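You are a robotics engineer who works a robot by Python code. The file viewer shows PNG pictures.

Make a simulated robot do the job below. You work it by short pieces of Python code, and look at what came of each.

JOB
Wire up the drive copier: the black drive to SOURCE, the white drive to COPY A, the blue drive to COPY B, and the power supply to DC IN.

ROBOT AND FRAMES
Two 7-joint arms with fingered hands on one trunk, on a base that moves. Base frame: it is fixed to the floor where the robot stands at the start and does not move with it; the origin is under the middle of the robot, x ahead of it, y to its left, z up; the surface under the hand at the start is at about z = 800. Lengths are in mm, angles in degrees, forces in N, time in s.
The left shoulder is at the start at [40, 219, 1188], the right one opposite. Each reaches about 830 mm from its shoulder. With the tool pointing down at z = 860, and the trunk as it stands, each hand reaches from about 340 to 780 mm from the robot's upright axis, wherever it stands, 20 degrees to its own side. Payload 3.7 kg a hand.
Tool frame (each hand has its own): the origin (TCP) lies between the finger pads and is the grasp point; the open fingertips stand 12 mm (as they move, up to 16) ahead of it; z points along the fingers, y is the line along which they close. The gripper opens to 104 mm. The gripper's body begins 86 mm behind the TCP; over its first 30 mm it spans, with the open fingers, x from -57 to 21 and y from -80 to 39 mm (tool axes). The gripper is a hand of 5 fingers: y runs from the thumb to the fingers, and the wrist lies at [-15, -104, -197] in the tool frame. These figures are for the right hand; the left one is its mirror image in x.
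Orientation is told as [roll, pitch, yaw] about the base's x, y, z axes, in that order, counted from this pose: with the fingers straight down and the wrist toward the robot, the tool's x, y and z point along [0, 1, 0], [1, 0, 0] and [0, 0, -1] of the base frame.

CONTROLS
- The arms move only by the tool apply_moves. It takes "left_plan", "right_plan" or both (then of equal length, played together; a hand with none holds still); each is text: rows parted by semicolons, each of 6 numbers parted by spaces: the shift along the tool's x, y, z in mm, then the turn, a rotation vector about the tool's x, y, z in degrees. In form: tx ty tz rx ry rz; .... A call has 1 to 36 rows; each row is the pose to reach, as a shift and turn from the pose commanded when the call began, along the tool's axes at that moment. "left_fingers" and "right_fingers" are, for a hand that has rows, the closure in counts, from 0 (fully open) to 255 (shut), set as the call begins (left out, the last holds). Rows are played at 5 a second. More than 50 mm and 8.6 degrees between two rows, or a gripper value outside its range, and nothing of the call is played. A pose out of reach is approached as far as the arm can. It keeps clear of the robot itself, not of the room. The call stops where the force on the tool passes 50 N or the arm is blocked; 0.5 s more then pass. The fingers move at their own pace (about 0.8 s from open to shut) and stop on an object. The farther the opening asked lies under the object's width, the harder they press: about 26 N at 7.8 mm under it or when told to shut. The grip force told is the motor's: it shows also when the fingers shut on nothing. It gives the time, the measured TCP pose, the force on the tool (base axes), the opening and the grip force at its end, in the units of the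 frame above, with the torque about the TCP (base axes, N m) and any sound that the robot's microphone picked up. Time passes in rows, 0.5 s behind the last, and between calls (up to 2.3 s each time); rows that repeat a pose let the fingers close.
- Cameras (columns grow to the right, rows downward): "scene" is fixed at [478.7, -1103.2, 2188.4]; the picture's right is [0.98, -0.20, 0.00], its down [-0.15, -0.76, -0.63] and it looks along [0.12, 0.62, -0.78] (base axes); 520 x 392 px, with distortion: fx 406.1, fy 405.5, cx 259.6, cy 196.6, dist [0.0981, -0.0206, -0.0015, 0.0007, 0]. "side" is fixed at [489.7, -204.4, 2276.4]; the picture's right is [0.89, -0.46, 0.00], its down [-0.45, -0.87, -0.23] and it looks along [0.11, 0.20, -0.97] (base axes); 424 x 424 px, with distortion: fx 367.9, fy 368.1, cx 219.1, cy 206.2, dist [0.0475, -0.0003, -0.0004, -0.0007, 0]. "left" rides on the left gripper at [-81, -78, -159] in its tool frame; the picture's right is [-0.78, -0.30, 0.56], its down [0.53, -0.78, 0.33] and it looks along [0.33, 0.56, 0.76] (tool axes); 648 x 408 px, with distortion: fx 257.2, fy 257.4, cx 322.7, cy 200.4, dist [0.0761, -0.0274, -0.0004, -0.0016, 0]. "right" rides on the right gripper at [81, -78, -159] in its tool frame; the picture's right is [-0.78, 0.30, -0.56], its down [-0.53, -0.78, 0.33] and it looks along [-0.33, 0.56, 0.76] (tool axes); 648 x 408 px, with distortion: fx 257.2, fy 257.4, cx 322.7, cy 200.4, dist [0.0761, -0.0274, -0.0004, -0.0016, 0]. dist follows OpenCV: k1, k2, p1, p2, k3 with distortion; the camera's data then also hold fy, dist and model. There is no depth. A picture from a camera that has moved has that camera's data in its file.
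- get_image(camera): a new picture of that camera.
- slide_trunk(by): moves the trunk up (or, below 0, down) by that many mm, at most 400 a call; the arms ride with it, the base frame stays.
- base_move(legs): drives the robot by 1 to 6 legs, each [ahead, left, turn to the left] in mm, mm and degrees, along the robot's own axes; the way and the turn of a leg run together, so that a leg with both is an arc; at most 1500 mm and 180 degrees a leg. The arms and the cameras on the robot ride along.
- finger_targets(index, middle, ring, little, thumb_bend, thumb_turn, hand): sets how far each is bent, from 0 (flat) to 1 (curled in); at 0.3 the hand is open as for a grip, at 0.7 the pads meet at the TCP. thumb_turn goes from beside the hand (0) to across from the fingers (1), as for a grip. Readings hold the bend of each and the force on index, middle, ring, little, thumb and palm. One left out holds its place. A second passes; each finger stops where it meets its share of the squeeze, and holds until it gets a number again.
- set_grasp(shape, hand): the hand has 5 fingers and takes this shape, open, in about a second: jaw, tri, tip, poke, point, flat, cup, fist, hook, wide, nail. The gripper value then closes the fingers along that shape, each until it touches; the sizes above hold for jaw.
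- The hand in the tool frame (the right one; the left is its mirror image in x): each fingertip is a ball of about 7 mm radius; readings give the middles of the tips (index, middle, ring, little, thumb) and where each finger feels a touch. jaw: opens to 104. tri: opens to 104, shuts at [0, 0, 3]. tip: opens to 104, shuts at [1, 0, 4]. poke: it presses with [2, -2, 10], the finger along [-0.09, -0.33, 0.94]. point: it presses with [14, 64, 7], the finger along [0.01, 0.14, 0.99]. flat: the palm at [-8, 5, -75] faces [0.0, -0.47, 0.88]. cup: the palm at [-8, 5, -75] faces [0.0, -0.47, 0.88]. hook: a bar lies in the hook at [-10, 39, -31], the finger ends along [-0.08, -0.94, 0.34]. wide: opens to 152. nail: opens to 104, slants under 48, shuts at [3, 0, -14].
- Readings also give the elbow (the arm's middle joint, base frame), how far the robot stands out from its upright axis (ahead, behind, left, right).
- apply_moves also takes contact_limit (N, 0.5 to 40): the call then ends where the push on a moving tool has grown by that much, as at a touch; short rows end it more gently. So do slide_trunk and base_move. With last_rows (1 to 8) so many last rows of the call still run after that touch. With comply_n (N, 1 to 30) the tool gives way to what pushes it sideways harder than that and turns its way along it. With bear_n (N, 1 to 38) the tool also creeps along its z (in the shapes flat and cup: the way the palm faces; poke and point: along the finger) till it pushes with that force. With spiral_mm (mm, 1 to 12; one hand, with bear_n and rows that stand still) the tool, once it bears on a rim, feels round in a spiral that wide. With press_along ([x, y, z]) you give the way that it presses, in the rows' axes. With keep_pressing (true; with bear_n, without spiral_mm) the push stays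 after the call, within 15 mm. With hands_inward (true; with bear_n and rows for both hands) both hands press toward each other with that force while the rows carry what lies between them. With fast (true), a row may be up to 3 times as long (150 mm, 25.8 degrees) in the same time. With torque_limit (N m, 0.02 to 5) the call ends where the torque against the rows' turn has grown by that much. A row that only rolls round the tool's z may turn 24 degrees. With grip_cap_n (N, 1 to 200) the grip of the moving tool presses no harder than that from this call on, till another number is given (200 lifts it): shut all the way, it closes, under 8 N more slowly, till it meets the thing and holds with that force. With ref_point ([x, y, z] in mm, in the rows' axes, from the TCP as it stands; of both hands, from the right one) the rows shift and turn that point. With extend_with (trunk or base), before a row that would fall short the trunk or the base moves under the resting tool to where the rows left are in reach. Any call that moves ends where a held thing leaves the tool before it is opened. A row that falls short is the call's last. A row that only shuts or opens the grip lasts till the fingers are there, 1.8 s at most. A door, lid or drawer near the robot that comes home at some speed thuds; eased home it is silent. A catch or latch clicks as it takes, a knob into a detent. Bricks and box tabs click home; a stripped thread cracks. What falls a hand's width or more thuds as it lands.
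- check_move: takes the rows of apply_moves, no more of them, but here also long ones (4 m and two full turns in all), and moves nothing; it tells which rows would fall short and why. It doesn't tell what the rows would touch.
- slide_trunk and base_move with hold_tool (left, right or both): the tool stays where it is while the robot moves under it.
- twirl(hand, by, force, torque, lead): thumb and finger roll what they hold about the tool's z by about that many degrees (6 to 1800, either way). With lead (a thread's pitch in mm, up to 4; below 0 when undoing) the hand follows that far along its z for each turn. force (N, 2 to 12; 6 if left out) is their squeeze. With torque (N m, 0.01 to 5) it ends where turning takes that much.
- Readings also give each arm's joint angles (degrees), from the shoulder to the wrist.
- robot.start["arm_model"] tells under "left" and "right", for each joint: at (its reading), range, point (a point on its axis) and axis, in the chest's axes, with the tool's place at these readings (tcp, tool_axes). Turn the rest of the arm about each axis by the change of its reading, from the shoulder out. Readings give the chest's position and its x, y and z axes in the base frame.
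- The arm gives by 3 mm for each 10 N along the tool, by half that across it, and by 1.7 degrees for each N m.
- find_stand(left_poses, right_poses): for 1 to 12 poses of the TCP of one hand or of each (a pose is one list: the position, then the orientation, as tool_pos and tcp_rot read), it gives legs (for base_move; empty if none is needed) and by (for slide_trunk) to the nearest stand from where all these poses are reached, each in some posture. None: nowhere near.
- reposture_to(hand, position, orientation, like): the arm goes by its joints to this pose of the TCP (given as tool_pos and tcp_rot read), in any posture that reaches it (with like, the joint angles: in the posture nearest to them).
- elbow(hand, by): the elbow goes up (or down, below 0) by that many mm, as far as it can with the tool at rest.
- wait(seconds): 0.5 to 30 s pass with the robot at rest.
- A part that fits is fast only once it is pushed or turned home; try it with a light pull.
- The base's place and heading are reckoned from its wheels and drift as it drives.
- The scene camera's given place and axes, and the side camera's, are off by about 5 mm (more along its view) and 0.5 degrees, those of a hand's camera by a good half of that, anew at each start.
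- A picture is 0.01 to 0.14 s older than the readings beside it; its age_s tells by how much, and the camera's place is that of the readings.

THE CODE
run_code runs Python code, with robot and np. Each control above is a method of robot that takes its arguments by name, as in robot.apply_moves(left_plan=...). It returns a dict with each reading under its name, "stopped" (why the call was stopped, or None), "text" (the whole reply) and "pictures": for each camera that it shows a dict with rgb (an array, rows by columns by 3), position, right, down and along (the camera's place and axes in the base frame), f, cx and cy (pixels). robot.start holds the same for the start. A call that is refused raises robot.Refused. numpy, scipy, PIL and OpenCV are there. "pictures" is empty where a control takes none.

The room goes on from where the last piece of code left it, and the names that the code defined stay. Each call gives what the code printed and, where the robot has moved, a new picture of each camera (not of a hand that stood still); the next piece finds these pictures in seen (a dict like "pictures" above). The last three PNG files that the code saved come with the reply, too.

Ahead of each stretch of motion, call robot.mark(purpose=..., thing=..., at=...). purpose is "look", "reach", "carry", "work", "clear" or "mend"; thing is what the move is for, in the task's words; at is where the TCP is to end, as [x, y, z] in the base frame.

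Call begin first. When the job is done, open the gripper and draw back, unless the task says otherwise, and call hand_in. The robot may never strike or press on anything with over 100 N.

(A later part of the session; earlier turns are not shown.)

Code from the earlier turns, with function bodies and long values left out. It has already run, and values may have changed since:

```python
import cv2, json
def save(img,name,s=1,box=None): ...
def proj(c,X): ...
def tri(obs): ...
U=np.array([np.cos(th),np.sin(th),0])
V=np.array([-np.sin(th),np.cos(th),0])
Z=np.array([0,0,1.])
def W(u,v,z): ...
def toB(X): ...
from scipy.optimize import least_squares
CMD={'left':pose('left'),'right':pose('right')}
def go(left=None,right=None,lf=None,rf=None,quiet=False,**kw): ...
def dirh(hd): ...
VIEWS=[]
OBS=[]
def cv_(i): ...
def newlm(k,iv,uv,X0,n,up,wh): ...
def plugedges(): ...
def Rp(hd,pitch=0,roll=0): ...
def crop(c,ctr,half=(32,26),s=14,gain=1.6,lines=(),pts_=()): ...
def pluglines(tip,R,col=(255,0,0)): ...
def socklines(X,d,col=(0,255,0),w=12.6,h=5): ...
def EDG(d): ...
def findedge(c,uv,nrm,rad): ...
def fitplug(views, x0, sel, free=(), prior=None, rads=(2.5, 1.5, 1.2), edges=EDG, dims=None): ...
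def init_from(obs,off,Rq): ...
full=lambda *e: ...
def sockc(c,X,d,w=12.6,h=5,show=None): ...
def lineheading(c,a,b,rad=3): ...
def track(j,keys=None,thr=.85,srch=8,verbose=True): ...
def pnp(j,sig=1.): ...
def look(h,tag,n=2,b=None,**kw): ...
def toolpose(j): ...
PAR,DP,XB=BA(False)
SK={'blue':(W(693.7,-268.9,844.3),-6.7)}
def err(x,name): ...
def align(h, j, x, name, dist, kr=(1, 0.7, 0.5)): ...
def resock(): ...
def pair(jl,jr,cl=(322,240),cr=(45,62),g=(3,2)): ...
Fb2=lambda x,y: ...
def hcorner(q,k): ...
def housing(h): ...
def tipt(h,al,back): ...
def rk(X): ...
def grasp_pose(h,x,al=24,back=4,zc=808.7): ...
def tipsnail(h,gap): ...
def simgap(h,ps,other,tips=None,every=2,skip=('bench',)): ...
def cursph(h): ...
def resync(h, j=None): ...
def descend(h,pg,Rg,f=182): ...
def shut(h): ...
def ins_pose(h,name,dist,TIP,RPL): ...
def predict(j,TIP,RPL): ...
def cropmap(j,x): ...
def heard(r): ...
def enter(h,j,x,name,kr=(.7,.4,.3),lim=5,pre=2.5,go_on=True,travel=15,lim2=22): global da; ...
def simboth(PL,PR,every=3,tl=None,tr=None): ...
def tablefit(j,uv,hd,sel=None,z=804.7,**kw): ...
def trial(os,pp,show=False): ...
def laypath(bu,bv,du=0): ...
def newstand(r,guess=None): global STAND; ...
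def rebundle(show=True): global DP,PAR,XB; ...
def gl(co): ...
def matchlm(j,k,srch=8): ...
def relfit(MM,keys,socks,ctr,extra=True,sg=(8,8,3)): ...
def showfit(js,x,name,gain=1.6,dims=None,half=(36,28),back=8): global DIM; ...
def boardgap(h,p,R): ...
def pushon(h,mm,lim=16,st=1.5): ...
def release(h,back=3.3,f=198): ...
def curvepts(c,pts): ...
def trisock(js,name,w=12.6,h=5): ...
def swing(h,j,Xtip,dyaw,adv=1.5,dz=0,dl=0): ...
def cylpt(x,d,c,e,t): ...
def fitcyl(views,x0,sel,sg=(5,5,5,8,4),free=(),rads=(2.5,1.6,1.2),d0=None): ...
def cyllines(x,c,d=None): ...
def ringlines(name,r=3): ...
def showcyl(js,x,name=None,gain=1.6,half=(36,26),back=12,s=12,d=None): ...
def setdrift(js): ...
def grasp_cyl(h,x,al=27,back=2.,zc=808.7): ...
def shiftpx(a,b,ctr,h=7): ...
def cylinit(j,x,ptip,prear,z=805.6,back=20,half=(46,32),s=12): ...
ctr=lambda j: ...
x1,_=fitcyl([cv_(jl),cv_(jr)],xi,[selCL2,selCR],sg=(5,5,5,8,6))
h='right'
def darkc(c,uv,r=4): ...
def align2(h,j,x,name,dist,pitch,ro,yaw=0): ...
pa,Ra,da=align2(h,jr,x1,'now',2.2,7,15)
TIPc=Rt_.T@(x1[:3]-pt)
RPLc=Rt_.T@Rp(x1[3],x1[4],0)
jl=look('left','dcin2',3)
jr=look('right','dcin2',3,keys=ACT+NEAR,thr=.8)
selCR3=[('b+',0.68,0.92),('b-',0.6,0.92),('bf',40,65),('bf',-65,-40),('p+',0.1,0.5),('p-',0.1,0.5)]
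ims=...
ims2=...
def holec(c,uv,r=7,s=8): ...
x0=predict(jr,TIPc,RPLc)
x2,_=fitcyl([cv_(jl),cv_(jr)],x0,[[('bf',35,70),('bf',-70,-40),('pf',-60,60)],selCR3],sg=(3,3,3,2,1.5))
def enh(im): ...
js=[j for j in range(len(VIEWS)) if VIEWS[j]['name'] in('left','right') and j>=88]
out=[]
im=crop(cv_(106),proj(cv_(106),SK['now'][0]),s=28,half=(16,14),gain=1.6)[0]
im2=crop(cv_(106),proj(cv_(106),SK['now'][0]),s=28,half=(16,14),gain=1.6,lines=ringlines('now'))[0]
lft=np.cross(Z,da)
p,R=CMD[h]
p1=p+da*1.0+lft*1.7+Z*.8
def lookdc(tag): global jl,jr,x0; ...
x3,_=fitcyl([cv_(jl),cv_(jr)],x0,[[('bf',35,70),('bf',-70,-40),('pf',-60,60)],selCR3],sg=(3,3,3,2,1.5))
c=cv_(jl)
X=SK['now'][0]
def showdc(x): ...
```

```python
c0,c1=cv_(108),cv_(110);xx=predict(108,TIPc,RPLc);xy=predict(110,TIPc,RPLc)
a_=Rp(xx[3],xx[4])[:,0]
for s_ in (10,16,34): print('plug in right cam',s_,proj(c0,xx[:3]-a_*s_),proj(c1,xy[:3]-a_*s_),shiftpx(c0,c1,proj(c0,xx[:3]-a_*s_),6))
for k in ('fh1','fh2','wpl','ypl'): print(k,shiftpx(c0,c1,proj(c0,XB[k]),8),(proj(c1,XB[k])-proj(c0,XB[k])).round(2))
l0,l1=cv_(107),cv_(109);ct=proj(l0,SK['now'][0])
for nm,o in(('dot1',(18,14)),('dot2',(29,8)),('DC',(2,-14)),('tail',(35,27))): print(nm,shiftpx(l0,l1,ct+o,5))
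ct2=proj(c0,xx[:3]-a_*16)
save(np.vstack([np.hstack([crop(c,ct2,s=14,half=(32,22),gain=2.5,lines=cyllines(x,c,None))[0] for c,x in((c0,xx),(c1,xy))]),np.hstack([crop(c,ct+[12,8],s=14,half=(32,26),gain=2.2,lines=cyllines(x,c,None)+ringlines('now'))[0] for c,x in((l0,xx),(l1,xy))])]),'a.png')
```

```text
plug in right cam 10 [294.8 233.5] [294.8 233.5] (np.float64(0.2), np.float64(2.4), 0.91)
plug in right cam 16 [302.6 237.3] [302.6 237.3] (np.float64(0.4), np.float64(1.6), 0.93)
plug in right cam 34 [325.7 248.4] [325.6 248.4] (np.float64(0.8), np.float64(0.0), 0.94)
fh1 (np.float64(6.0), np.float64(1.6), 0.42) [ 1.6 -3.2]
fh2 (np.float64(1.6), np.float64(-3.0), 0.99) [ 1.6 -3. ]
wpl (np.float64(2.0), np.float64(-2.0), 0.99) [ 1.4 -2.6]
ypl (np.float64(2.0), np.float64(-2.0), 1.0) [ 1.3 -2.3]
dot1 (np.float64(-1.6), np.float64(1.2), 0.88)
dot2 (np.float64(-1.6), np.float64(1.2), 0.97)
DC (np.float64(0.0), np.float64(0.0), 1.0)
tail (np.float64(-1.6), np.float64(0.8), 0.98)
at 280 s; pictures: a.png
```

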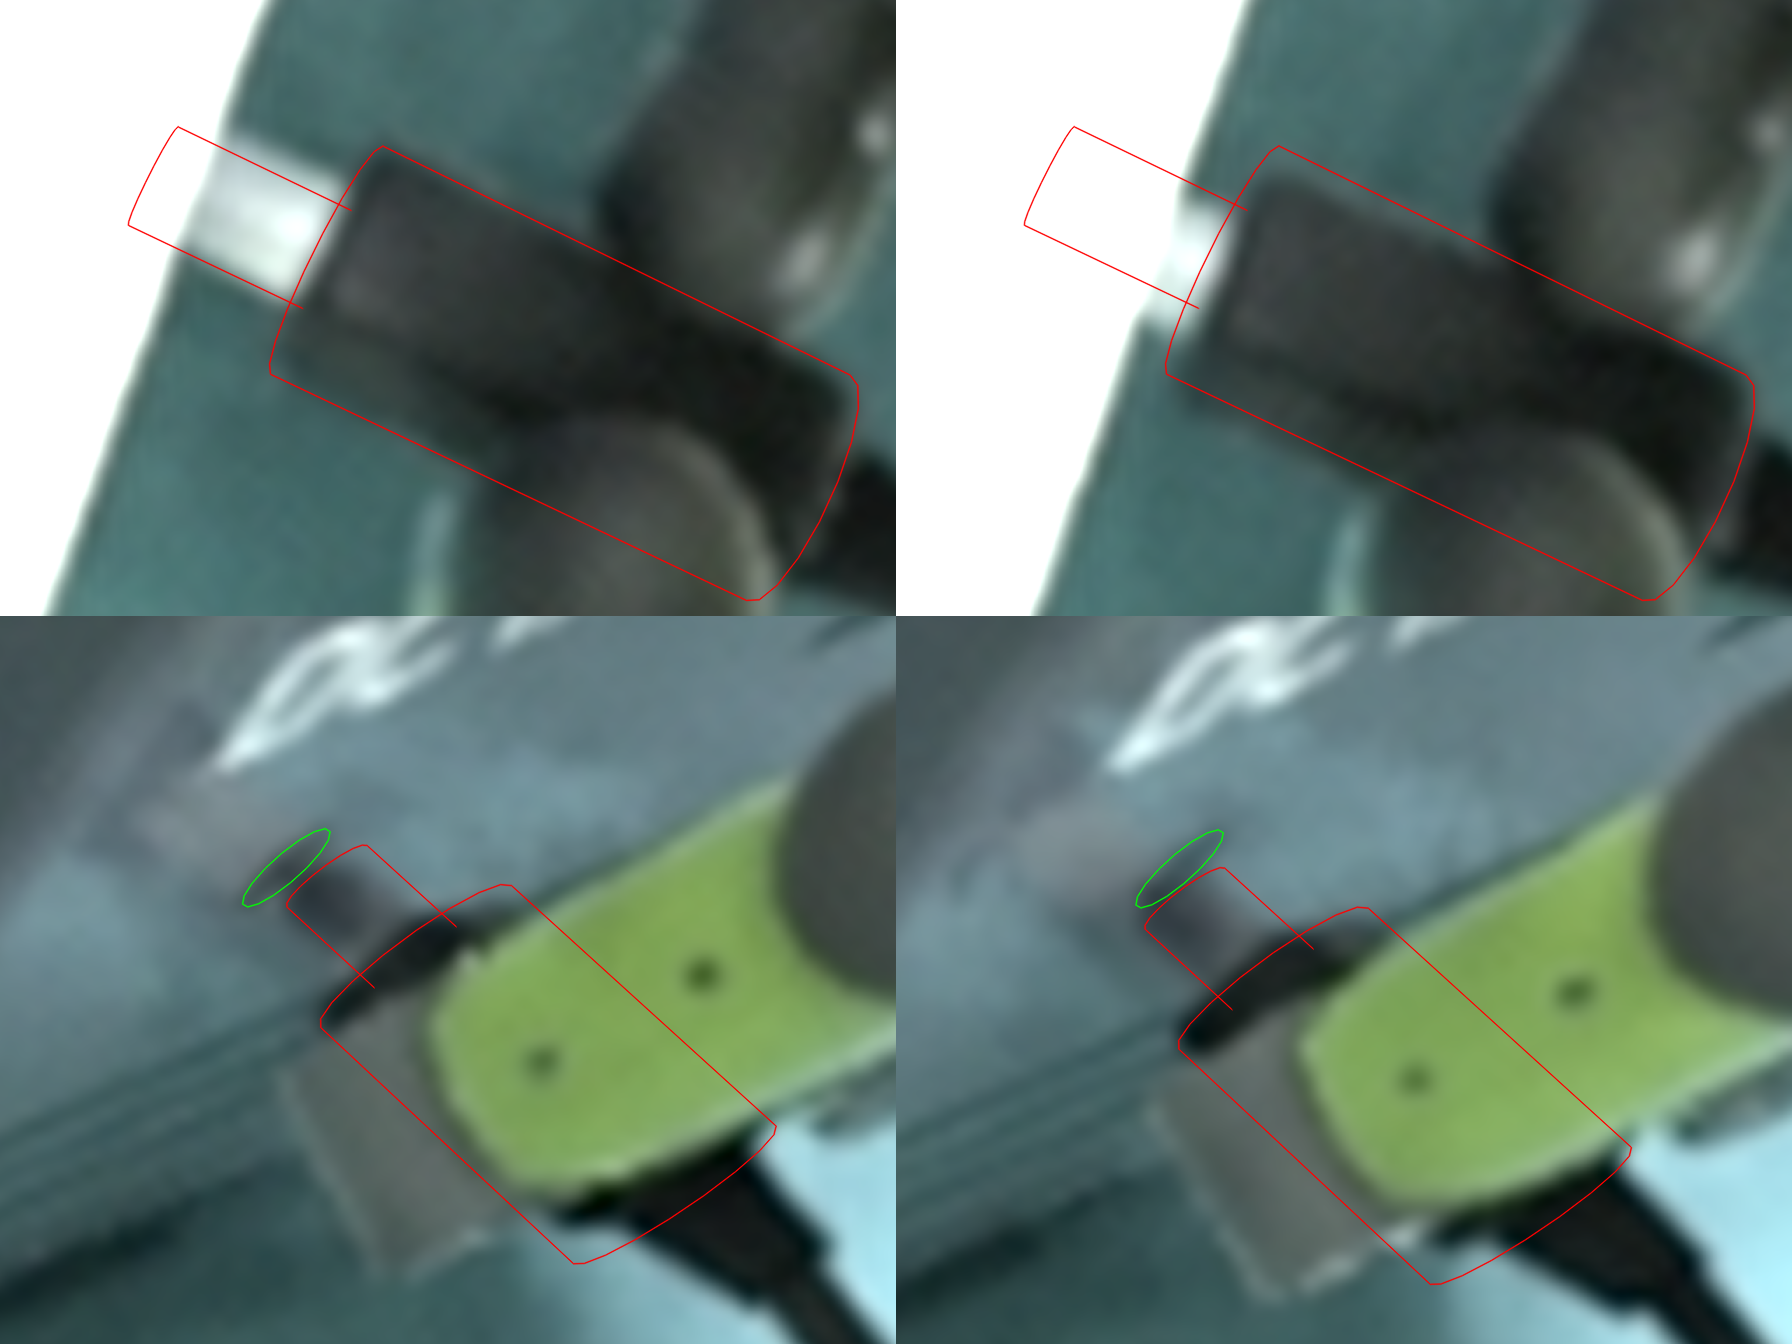

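```python
print([(j,VIEWS[j]['tag'],VIEWS[j]['name']) for j in range(88,len(VIEWS))])
xa=x1
ims=[]
for j in (105,106):
    c=cv_(j);ims.append(crop(c,proj(c,xa[:3]-Rp(xa[3],xa[4])[:,0]*22),s=13,half=(36,28),gain=3.2)[0])
ims2=[]
for j in (109,110):
    c=cv_(j);ims2.append(crop(c,proj(c,xy[:3]-Rp(xy[3],xy[4])[:,0]*22),s=13,half=(36,28),gain=3.2)[0])
save(np.vstack([np.hstack(ims),np.hstack(ims2)]),'a.png')
```

```text
[(88, 'stand6', 'left'), (89, 'psu_pre', 'left'), (90, 'psu_pre', 'right'), (91, 'psu_pre', 'left'), (92, 'psu_pre', 'right'), (93, 'psu_2', 'left'), (94, 'psu_2', 'right'), (95, 'psu_in', 'left'), (96, 'psu_in', 'right'), (97, 'psu_in', 'left'), (98, 'psu_in', 'right'), (99, 'psu_in', 'left'), (100, 'psu_in', 'right'), (101, 'bk2_hover', 'left'), (102, 'bk2_hover', 'right'), (103, 'bk2_grip', 'right'), (104, 'bk2_up', 'left'), (105, 'dc_pre', 'left'), (106, 'dc_pre', 'right'), (107, 'dcin2', 'left'), (108, 'dcin2', 'right'), (109, 'dcin3', 'left'), (110, 'dcin3', 'right')]
at 280 s; pictures: a.png
```

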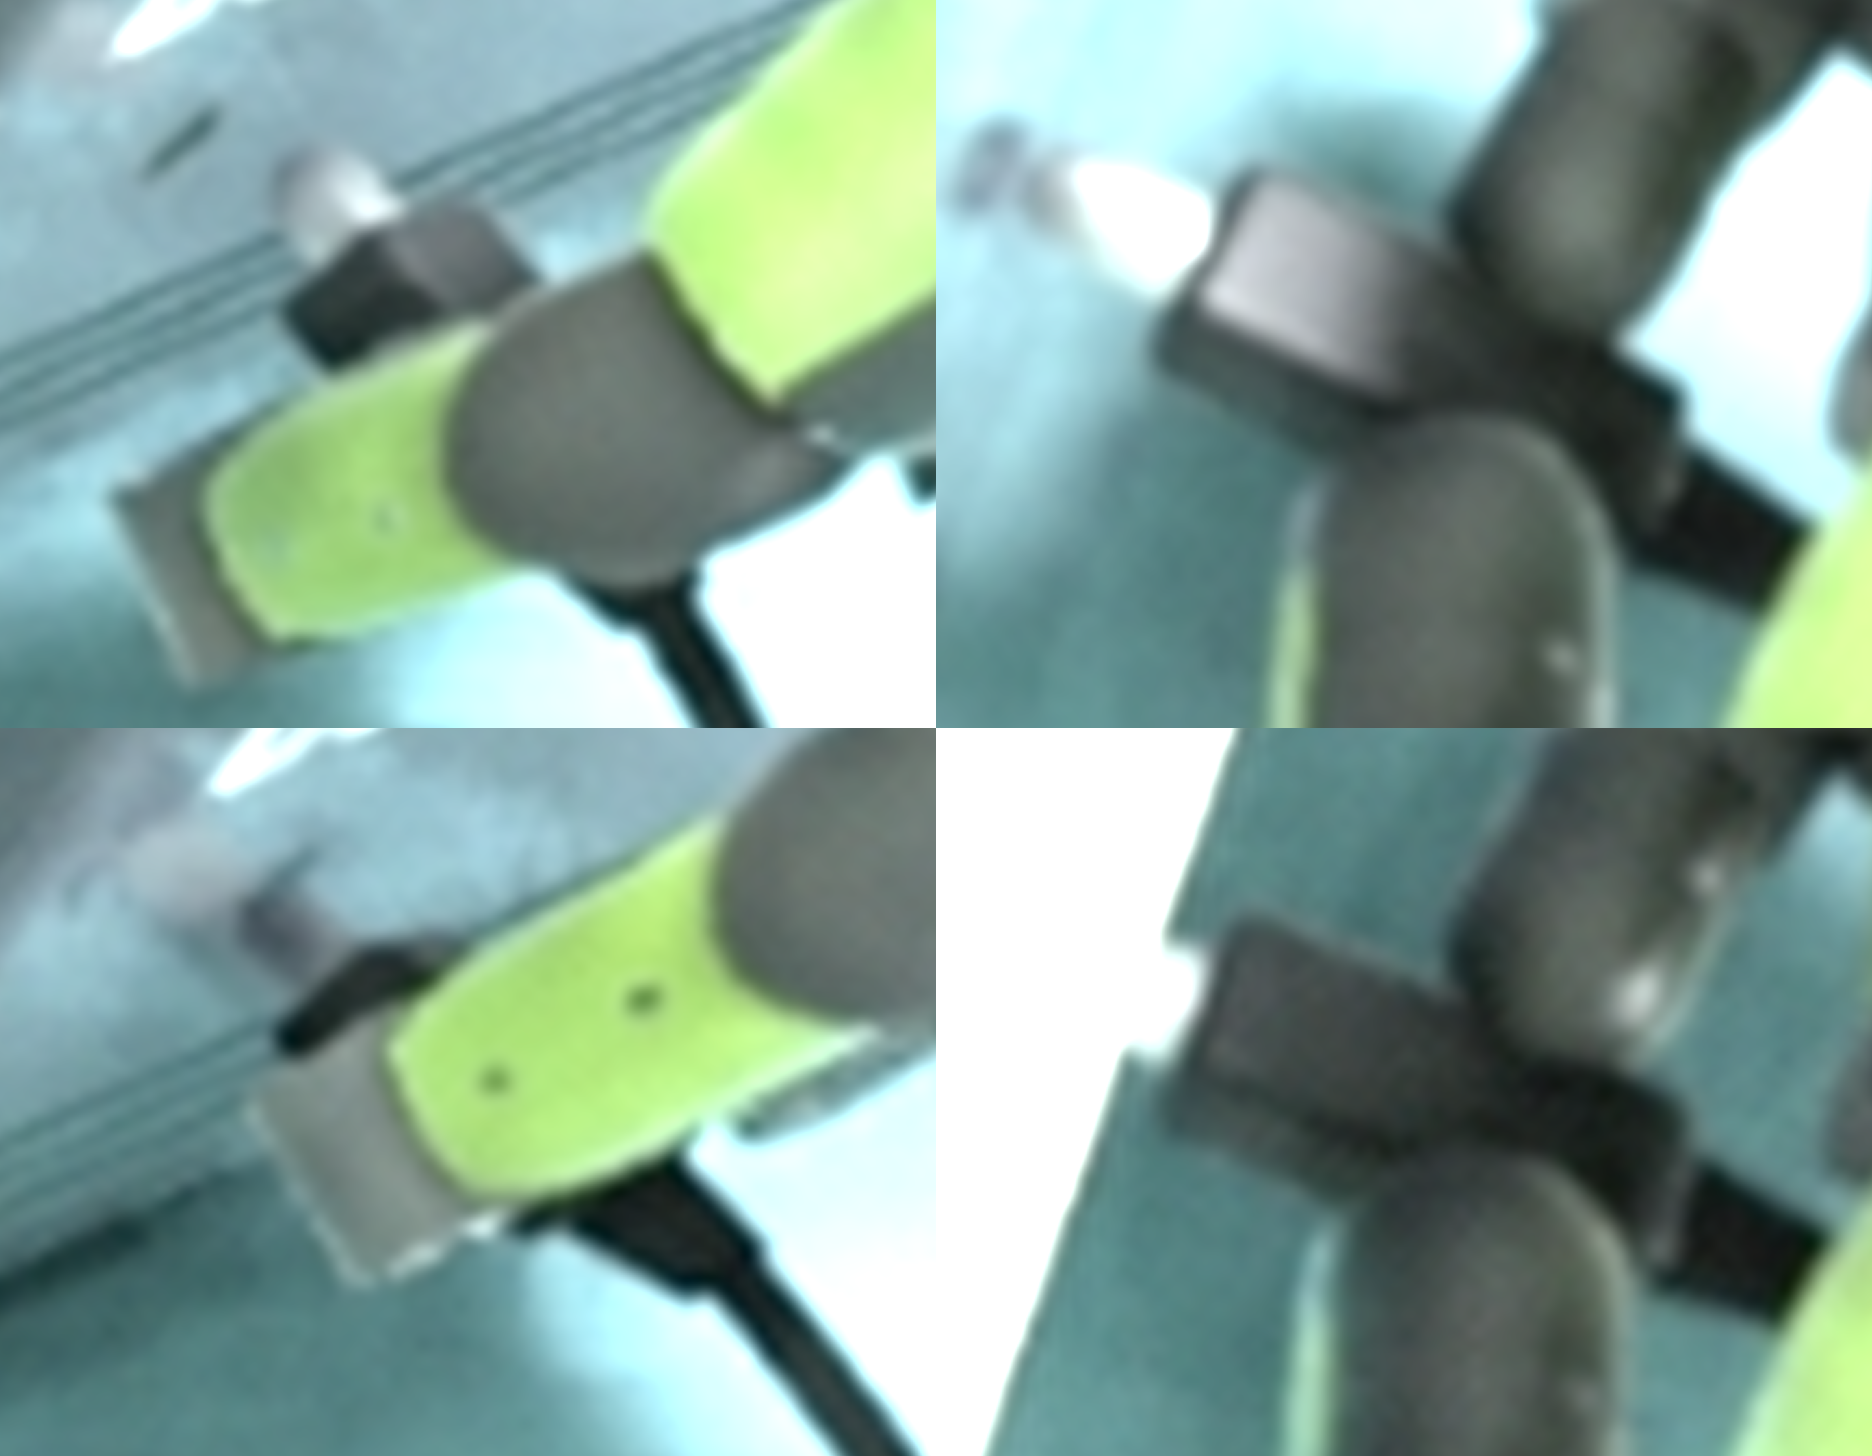

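```python
from scipy.spatial import ConvexHull
SH=dict(a=5.1,r=1.8,rf=.8,Lb=26.2,lp=9.3,rp=2.7,r1=3.9,r2=2.7,Lr=11.)
def bparts(x,d):
    R=Rp(x[3],x[4],x[5]);th=np.linspace(0,2*np.pi,24,endpoint=False)
    circ=lambda s,r:np.c_[np.full(24,-s),r*np.cos(th),r*np.sin(th)]
    def sq(s,a,r):
        t=np.linspace(0,np.pi/2,5);return np.vstack([np.c_[np.full(5,-s),sy*(a-r+r*np.cos(t)),sz*(a-r+r*np.sin(t))] for sy in(-1,1) for sz in(-1,1)])
    lp,L,a,r,rf=d['lp'],d['Lb'],d['a'],d['r'],d['rf'];rr=max(r-rf,.05)
    P=dict(p=np.vstack([circ(0,d['rp']),circ(lp,d['rp'])]),b=np.vstack([sq(lp,a-rf,rr),sq(lp+.3*rf,a-.3*rf,(r+rr)/2),sq(lp+rf,a,r),sq(lp+L-rf,a,r),sq(lp+L,a-rf,rr)]),r=np.vstack([circ(lp+L,d['r1']),circ(lp+L+d['Lr'],d['r2'])]))
    return {k:v@R.T+x[:3] for k,v in P.items()}
def hulld(c,P,us):
    E=ConvexHull(proj(c,P).reshape(-1,2)).equations;return (us@E[:,:2].T+E[:,2]).max(1)
def segpts(c,f,segs,rad=1.3):
    o={}
    for k,a,b in segs:
        a,b=f(*a),f(*b);n=max(2,int(np.linalg.norm(b-a)/1.2));tg=(b-a)/np.linalg.norm(b-a);nr=np.array([-tg[1],tg[0]])
        o.setdefault(k,[]).extend(findedge(c,a+(b-a)*t,nr,rad)[0] for t in np.linspace(0,1,n))
    return {k:np.array(v) for k,v in o.items()}
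def ff(j,x): c=cv_(j);return crop(c,proj(c,x[:3]-Rp(x[3],x[4])[:,0]*22),s=13,half=(36,28))[1]
EP={}
EP[105]=segpts(cv_(105),ff(105,xa),[('b',(290,325),(325,365)),('b',(290,298),(370,235)),('b',(400,218),(450,200)),('b',(490,212),(535,272)),('r',(565,588),(605,622)),('r',(695,572),(694,592)),('p',(282,185),(312,152)),('p',(350,155),(385,192))])
EP[106]=segpts(cv_(106),ff(106,xa),[('b',(350,178),(500,250)),('b',(690,360),(745,392)),('b',(752,405),(752,435)),('b',(235,372),(365,445)),('b',(294,190),(282,220)),('b',(235,300),(220,335)),('r',(770,455),(865,520)),('r',(700,575),(815,612)),('p',(140,245),(200,290)),('p',(170,165),(260,200))])
EP[109]=segpts(cv_(109),ff(109,xy),[('b',(285,292),(355,228)),('b',(380,217),(450,205)),('b',(522,505),(552,503)),('r',(580,510),(680,565)),('r',(695,440),(755,510))])
EP[110]=segpts(cv_(110),ff(110,xy),[('b',(330,190),(500,255)),('b',(690,345),(740,368)),('b',(752,385),(752,420)),('b',(250,415),(400,475)),('b',(295,200),(275,250)),('b',(240,345),(228,380)),('r',(775,430),(875,487)),('r',(720,568),(825,600))])
def hullfit(groups,free=(),sgx=(3,3,3,6,8,15)):
    n=len(groups);q0=np.r_[np.concatenate([g[1] for g in groups]),[SH[k] for k in free]];sg=np.r_[np.tile(sgx,n),[1.2]*len(free)];cs={j:cv_(j) for g in groups for j in g[0]}
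    def f(q):
        d={**SH,**dict(zip(free,q[6*n:]))};o=[]
        for i,(js,_) in enumerate(groups):
            P=bparts(q[6*i:6*i+6],d)
            for j in js: o+=[hulld(cs[j],P[k],us)/(.6 if k=='p' else .35) for k,us in EP[j].items()]
        return np.r_[np.concatenate(o),(q-q0)/sg]
    s=least_squares(f,q0,loss='cauchy',diff_step=None);q=s.x;sd=np.sqrt(np.diag(np.linalg.inv(s.jac.T@s.jac)))
    print('rms',np.sqrt(np.mean(s.fun[:-len(q)]**2)).round(2),dict(zip(free,q[6*n:].round(2))))
    for i in range(n): err(q[6*i:6*i+6],'now');print('   sd',sd[6*i:6*i+6].round(2))
    return [q[6*i:6*i+6] for i in range(n)],{**SH,**dict(zip(free,q[6*n:]))}
def showhull(js,x,d=None,gain=2.6,s=13):
    ims=[]
    for j in js:
        c=cv_(j);L=[]
        for k,P in bparts(x,d or SH).items():
            v=ConvexHull(proj(c,P).reshape(-1,2)).vertices;L+=[(P[a],P[b],(255,0,0)) for a,b in zip(v,np.roll(v,1))]
        im,f=crop(c,proj(c,x[:3]-Rp(x[3],x[4])[:,0]*21),s=s,half=(36,28),gain=gain,lines=L+ringlines('now'));o=f(0,0)
        for us in EP.get(j,{}).values():
            for u in us: cv2.circle(im,tuple(int(v) for v in((u-o)*s)),2,(255,255,0),-1)
        ims.append(im)
    return np.hstack(ims)
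xs,SHn=hullfit([((105,106),xa),((109,110),xy)],free=('a','r','Lb','lp','rp','r1','r2','Lr'))
save(np.vstack([showhull((105,106),xs[0],SHn),showhull((109,110),xs[1],SHn)]),'a.png')
```

```text
rms 1.06 {'a': np.float64(4.8), 'r': np.float64(1.61), 'Lb': np.float64(26.13), 'lp': np.float64(6.91), 'rp': np.float64(2.46), 'r1': np.float64(3.78), 'r2': np.float64(2.43), 'Lr': np.float64(11.21)}
now along -10.48 left -1.65 up 1.92  dyaw -3.9 pitch 12.0 roll -1.1
   sd [0.6 0.2 0.3 0.5 0.8 3.6]
now along -4.55 left 2.73 up -0.46  dyaw 1.7 pitch 4.6 roll 17.6
   sd [0.6 0.2 0.5 0.3 0.8 3.6]
at 280 s; pictures: a.png
```

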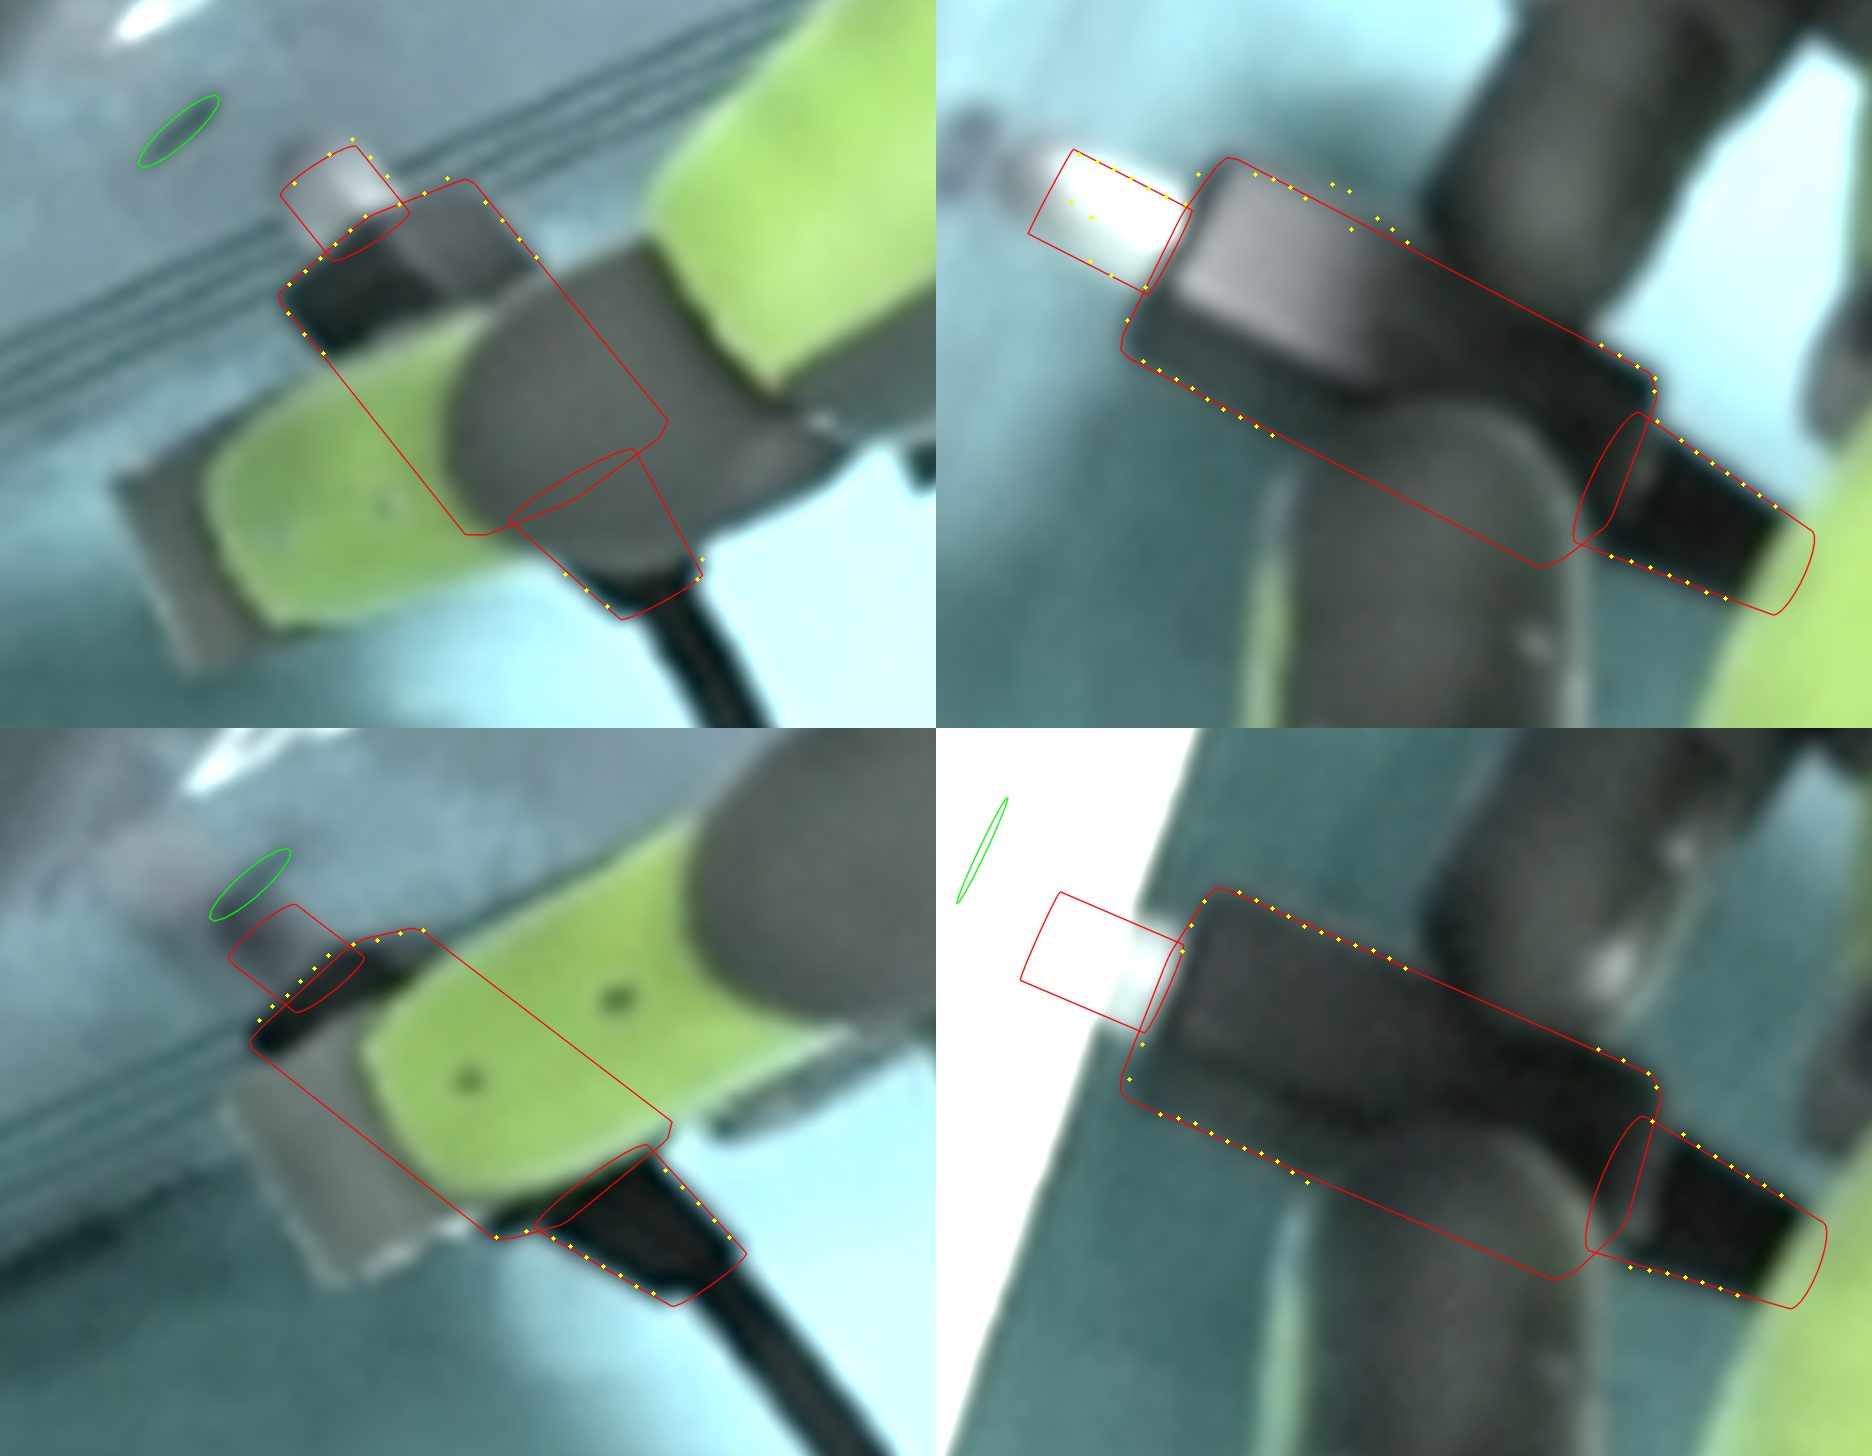

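```python
SH.update(SHn);xc=xs[1].copy();xc[:3]+=Rp(xc[3],xc[4])[:,0]*(9.3-SH['lp']);SH['lp']=9.3;err(xc,'now')
def reEP(jn,jo,xo,xn,rad):
    co,cn=cv_(jo),cv_(jn);Po,Pn=bparts(xo,SH),bparts(xn,SH);o={}
    for k,us in EP[jo].items():
        uo,un=proj(co,Po[k]).reshape(-1,2),proj(cn,Pn[k]).reshape(-1,2);A=np.linalg.lstsq(np.c_[uo,np.ones(len(uo))],un,rcond=None)[0]
        u2=np.c_[us,np.ones(len(us))]@A;E=ConvexHull(un).equations;d=u2@E[:,:2].T+E[:,2];i=d.argmax(1)
        o[k]=np.array([findedge(cn,u-E[a,:2]*d[m,a],E[a,:2],rad)[0] for m,(u,a) in enumerate(zip(u2,i))])
    EP[jn]=o
XREF=xc.copy()
def refitb(x):
    for rad in(2.5,1.5,1.):
        reEP(jl,109,XREF,x,rad);reEP(jr,110,XREF,x,rad);x=hullfit([((jl,jr),x)],sgx=(3,3,3,4,4,4))[0][0]
    return x
pt,Rt_=toolpose(110);TIPc=Rt_.T@(xc[:3]-pt);RPLc=Rt_.T@Rp(*xc[3:6])
p,R=CMD[h];p1=p+da*.8-lft*2.8+Z*.4
robot.mark(purpose='carry',thing='power supply plug to DC IN',at=[float(v) for v in p1])
r=go(right=[(p1,R)],contact_limit=3)
lookdc('dcin4');xc=refitb(x0);save(showhull((jl,jr),xc),'a.png')
```

```text
now along -2.17 left 2.80 up -0.27  dyaw 1.7 pitch 4.6 roll 17.6
t 280.3 stopped: None
  right uvz [652.6  77.2 831.6] {'tcp_rot': [19.9, 14.8, -80.0], 'contact_force': [0.3, 0.3, 0.1], 'torque': [-0.02, -0.01, 0.01], 'finger_gap': 4.3, 'finger_force': 11.4, 'finger forces': [11.2, 0.0, 0.0, 0.1, 11.4, 0.0], 'joint angles': [34.7, 13.4, -3.2, 76.8, -9.4, -93.7, 94.3]}
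   ["right joints allow a turn about the tool's z of: [70.0, -100.0]"]
111 dcin4 left ['ofan 0.98', 'pfan 0.86', 'kdata 0.98']
  pnp 111 [-0.   -1.85 -0.19 -0.09  0.11  0.02] {'ofan': 0.16, 'pfan': 0.09, 'kdata': 0.13}
112 dcin4 right ['wpl 1.00', 'ypl 0.99']
  pnp 112 [-1.12 -0.78 -0.95  0.08  0.06 -0.06] {'wpl': 0.28, 'ypl': 0.38}
  pnp 112 [-1.08 -0.33  0.19  0.15  0.11 -0.03] {'wpl': 0.18, 'ypl': 0.68, 'fh1': 0.15, 'fh2': 0.18}
now along -0.74 left 0.24 up 0.96  dyaw 1.6 pitch 4.5 roll 17.7
rms 1.44 {}
now along -0.68 left 0.53 up 0.02  dyaw 2.6 pitch 5.2 roll 18.6
   sd [0.2 0.1 0.5 0.3 0.7 2.3]
rms 1.13 {}
now along -0.61 left 0.53 up 0.04  dyaw 2.7 pitch 5.3 roll 18.8
   sd [0.2 0.1 0.5 0.3 0.7 2.2]
rms 1.13 {}
now along -0.58 left 0.53 up 0.02  dyaw 2.7 pitch 5.3 roll 18.9
   sd [0.2 0.2 0.5 0.4 0.8 2.3]
at 280 s; pictures: scene, side, a.png
```

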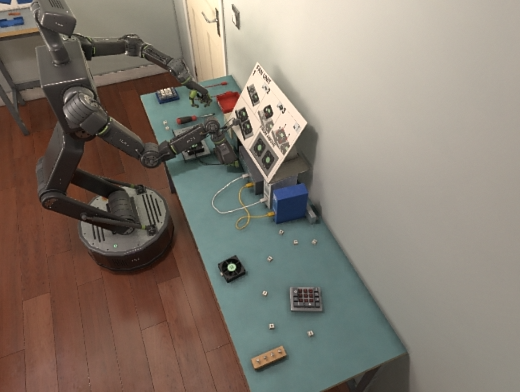

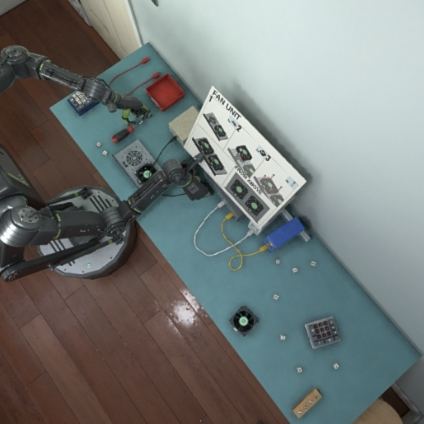

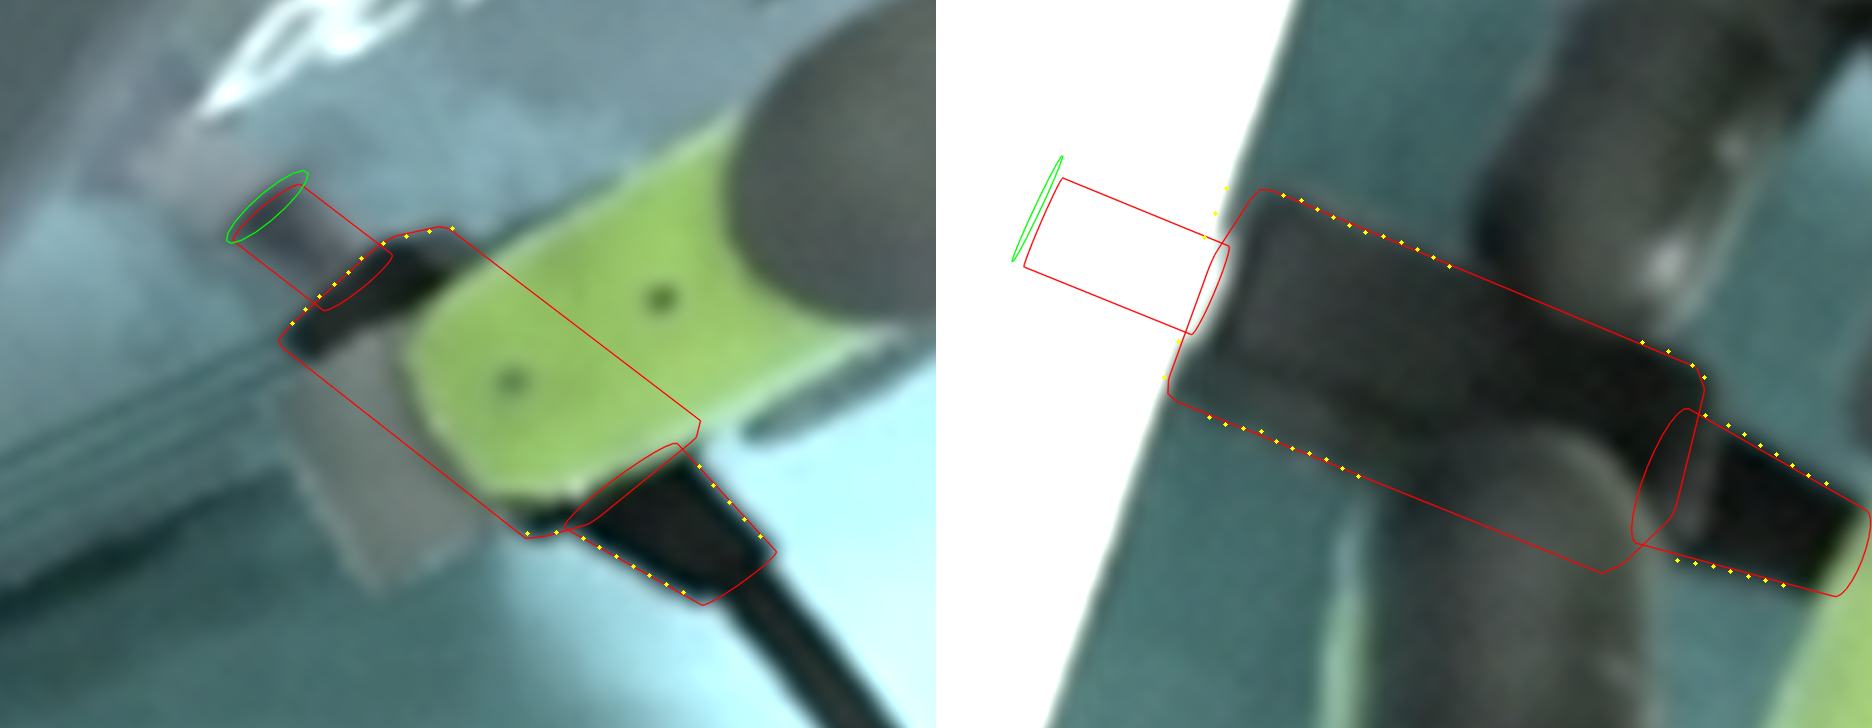

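```python
pt,Rt_=toolpose(jr);TIPc=Rt_.T@(xc[:3]-pt);RPLc=Rt_.T@Rp(*xc[3:6])
p,R=CMD[h];ps=[(p+da*s-lft*.4,R) for s in (.6,1.8,3,4.2,5.4)]
robot.mark(purpose='work',thing='power supply plug into DC IN',at=[float(v) for v in ps[-1][0]])
r=go(right=ps,contact_limit=4.5);print(heard(r))
lookdc('dcin5');save(showhull((jl,jr),x0),'a.png')
```

```text
t 281.8 stopped: None
  right uvz [655.   75.3 831.4] {'tcp_rot': [19.9, 14.6, -80.0], 'contact_force': [-3.3, -0.5, -0.4], 'torque': [-0.01, -0.04, 0.02], 'finger_gap': 4.2, 'finger_force': 26.3, 'finger forces': [18.2, 0.0, 0.1, 0.1, 18.7, 0.0], 'joint angles': [35.5, 13.4, -3.2, 75.4, -9.5, -93.1, 94.2]}
   ["right joints allow a turn about the tool's z of: [70.0, -100.0]"]
[]
113 dcin5 left ['ofan 0.98', 'pfan 0.94', 'kdata 0.98']
  pnp 113 [-0.04 -1.77 -0.19 -0.1   0.1   0.01] {'ofan': 0.18, 'pfan': 0.09, 'kdata': 0.13}
114 dcin5 right ['wpl 0.91', 'ypl 0.99']
  pnp 114 [ 0.07 -0.18 -0.01 -0.   -0.   -0.02] {'wpl': 6.0, 'ypl': 3.66}
  pnp 114 [-0.14  0.12  0.38  0.    0.01  0.05] {'wpl': 6.07, 'ypl': 3.73, 'fh1': 0.1, 'fh2': 4.27}
now along 3.83 left -2.62 up 0.23  dyaw 2.8 pitch 5.3 roll 18.7
at 282 s; pictures: scene, right, side, a.png
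```

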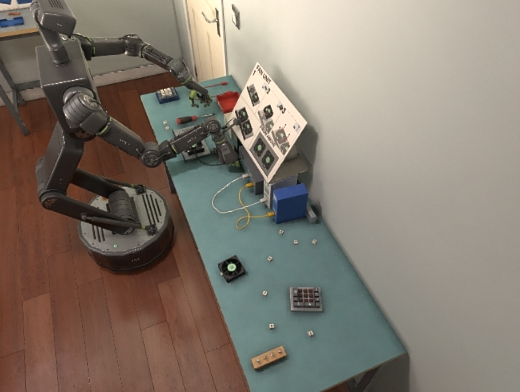

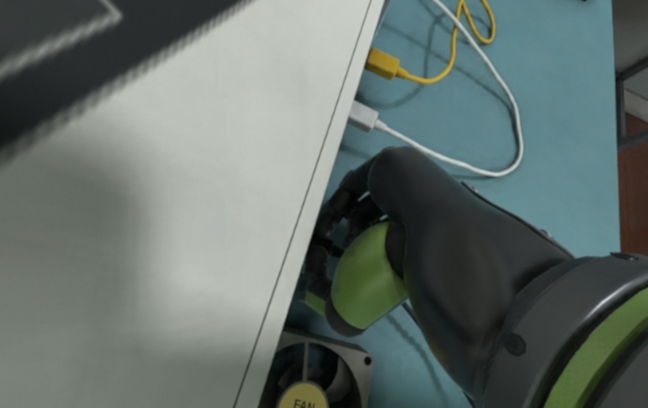

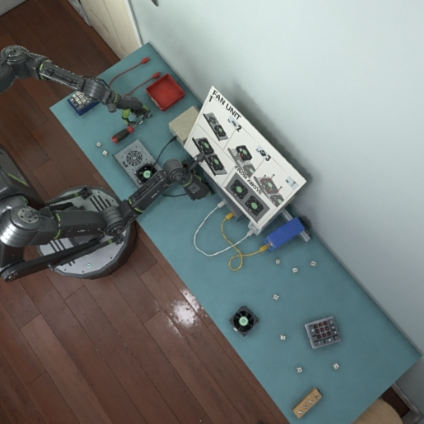

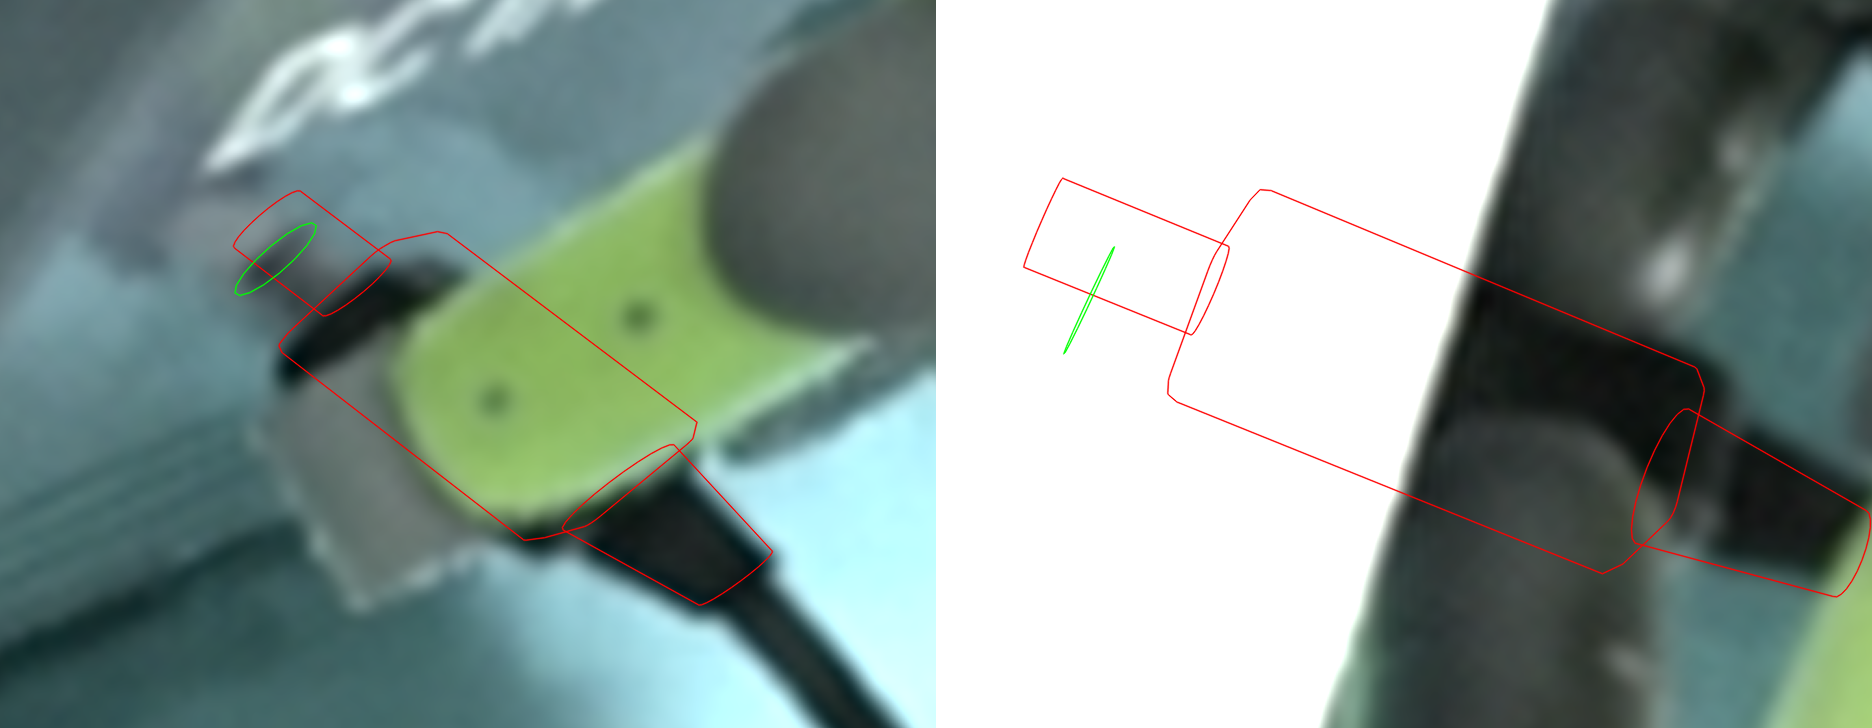

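```python
OBS[:]=[o for o in OBS if not(o[0]==jr and o[1] in('fh1','wpl','ypl'))]
ref=112;c0=cv_(ref)
for k,uv,z,wh in(('wtail',(380,121),845,(20,16)),('ytail',(403,71),845,(20,16)),('wloop',(500,173),802,(36,30))):
    newlm(k,ref,uv,W(650,0,z),Z,U,wh)
print(toB(XB['wtail']),toB(XB['ytail']))
track(jr,keys=['wtail','ytail','wloop'],srch=12);pnp(jr,sig=2)
x0=predict(jr,TIPc,RPLc);err(x0,'now')
l0,l1=cv_(111),cv_(jl);ct=proj(l0,SK['now'][0])
for nm,o in(('dot1',(19,13)),('dot2',(30,7)),('DC',(2,-14)),('tail',(35,27)),('front',(6,7))): print(nm,shiftpx(l0,l1,ct+o,5))
EP[jl]=None
def refitb2(x,jo=(111,112),xo=None,minx=None):
    for rad in(3,1.5,1.):
        reEP(jl,jo[0],xo,x,rad);reEP(jr,jo[1],xo,x,rad)
        if minx: EP[jr]={k:v[v[:,0]>minx] for k,v in EP[jr].items()}
        x=hullfit([((jl,jr),x)],sgx=(3,3,3,4,4,4))[0][0]
    return x
xd=refitb2(x0,xo=xc,minx=319);save(np.vstack([showhull((jl,jr),xd),np.hstack([crop(cv_(j),ct+[4,4],s=26,half=(18,14),gain=2.6,lines=ringlines('now'))[0] for j in(111,jl)])]),'a.png')
```

```text
[644.6 -32.1 845. ] [639.5 -89.3 845. ]
114 dcin5 right ['wtail 0.99', 'ytail 0.98', 'wloop 0.99']
  pnp 114 [-1.06  1.51  0.49  0.23  0.04 -0.01] {'fh2': 0.07, 'wtail': 0.11, 'ytail': 0.07, 'wloop': 0.12}
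now along 3.13 left -0.45 up 0.23  dyaw 2.7 pitch 5.3 roll 18.9
dot1 (np.float64(-2.2), np.float64(-2.8), 0.77)
dot2 (np.float64(-2.8), np.float64(-2.6), 0.87)
DC (np.float64(-0.4), np.float64(0.0), 0.98)
tail (np.float64(-0.8), np.float64(-2.8), 1.0)
front (np.float64(-1.8), np.float64(-2.2), 0.94)
rms 0.6 {}
now along 2.17 left -0.28 up -0.40  dyaw 4.1 pitch 4.0 roll 18.7
   sd [0.3 0.8 0.7 1.2 1.1 3.2]
rms 0.57 {}
now along 2.11 left -0.13 up -0.26  dyaw 4.3 pitch 4.2 roll 19.9
   sd [0.4 0.8 0.8 1.2 1.1 4. ]
rms 0.55 {}
now along 2.07 left -0.02 up -0.17  dyaw 4.4 pitch 4.4 roll 20.7
   sd [0.4 0.8 0.8 1.2 1.1 3.8]
at 282 s; pictures: a.png
```

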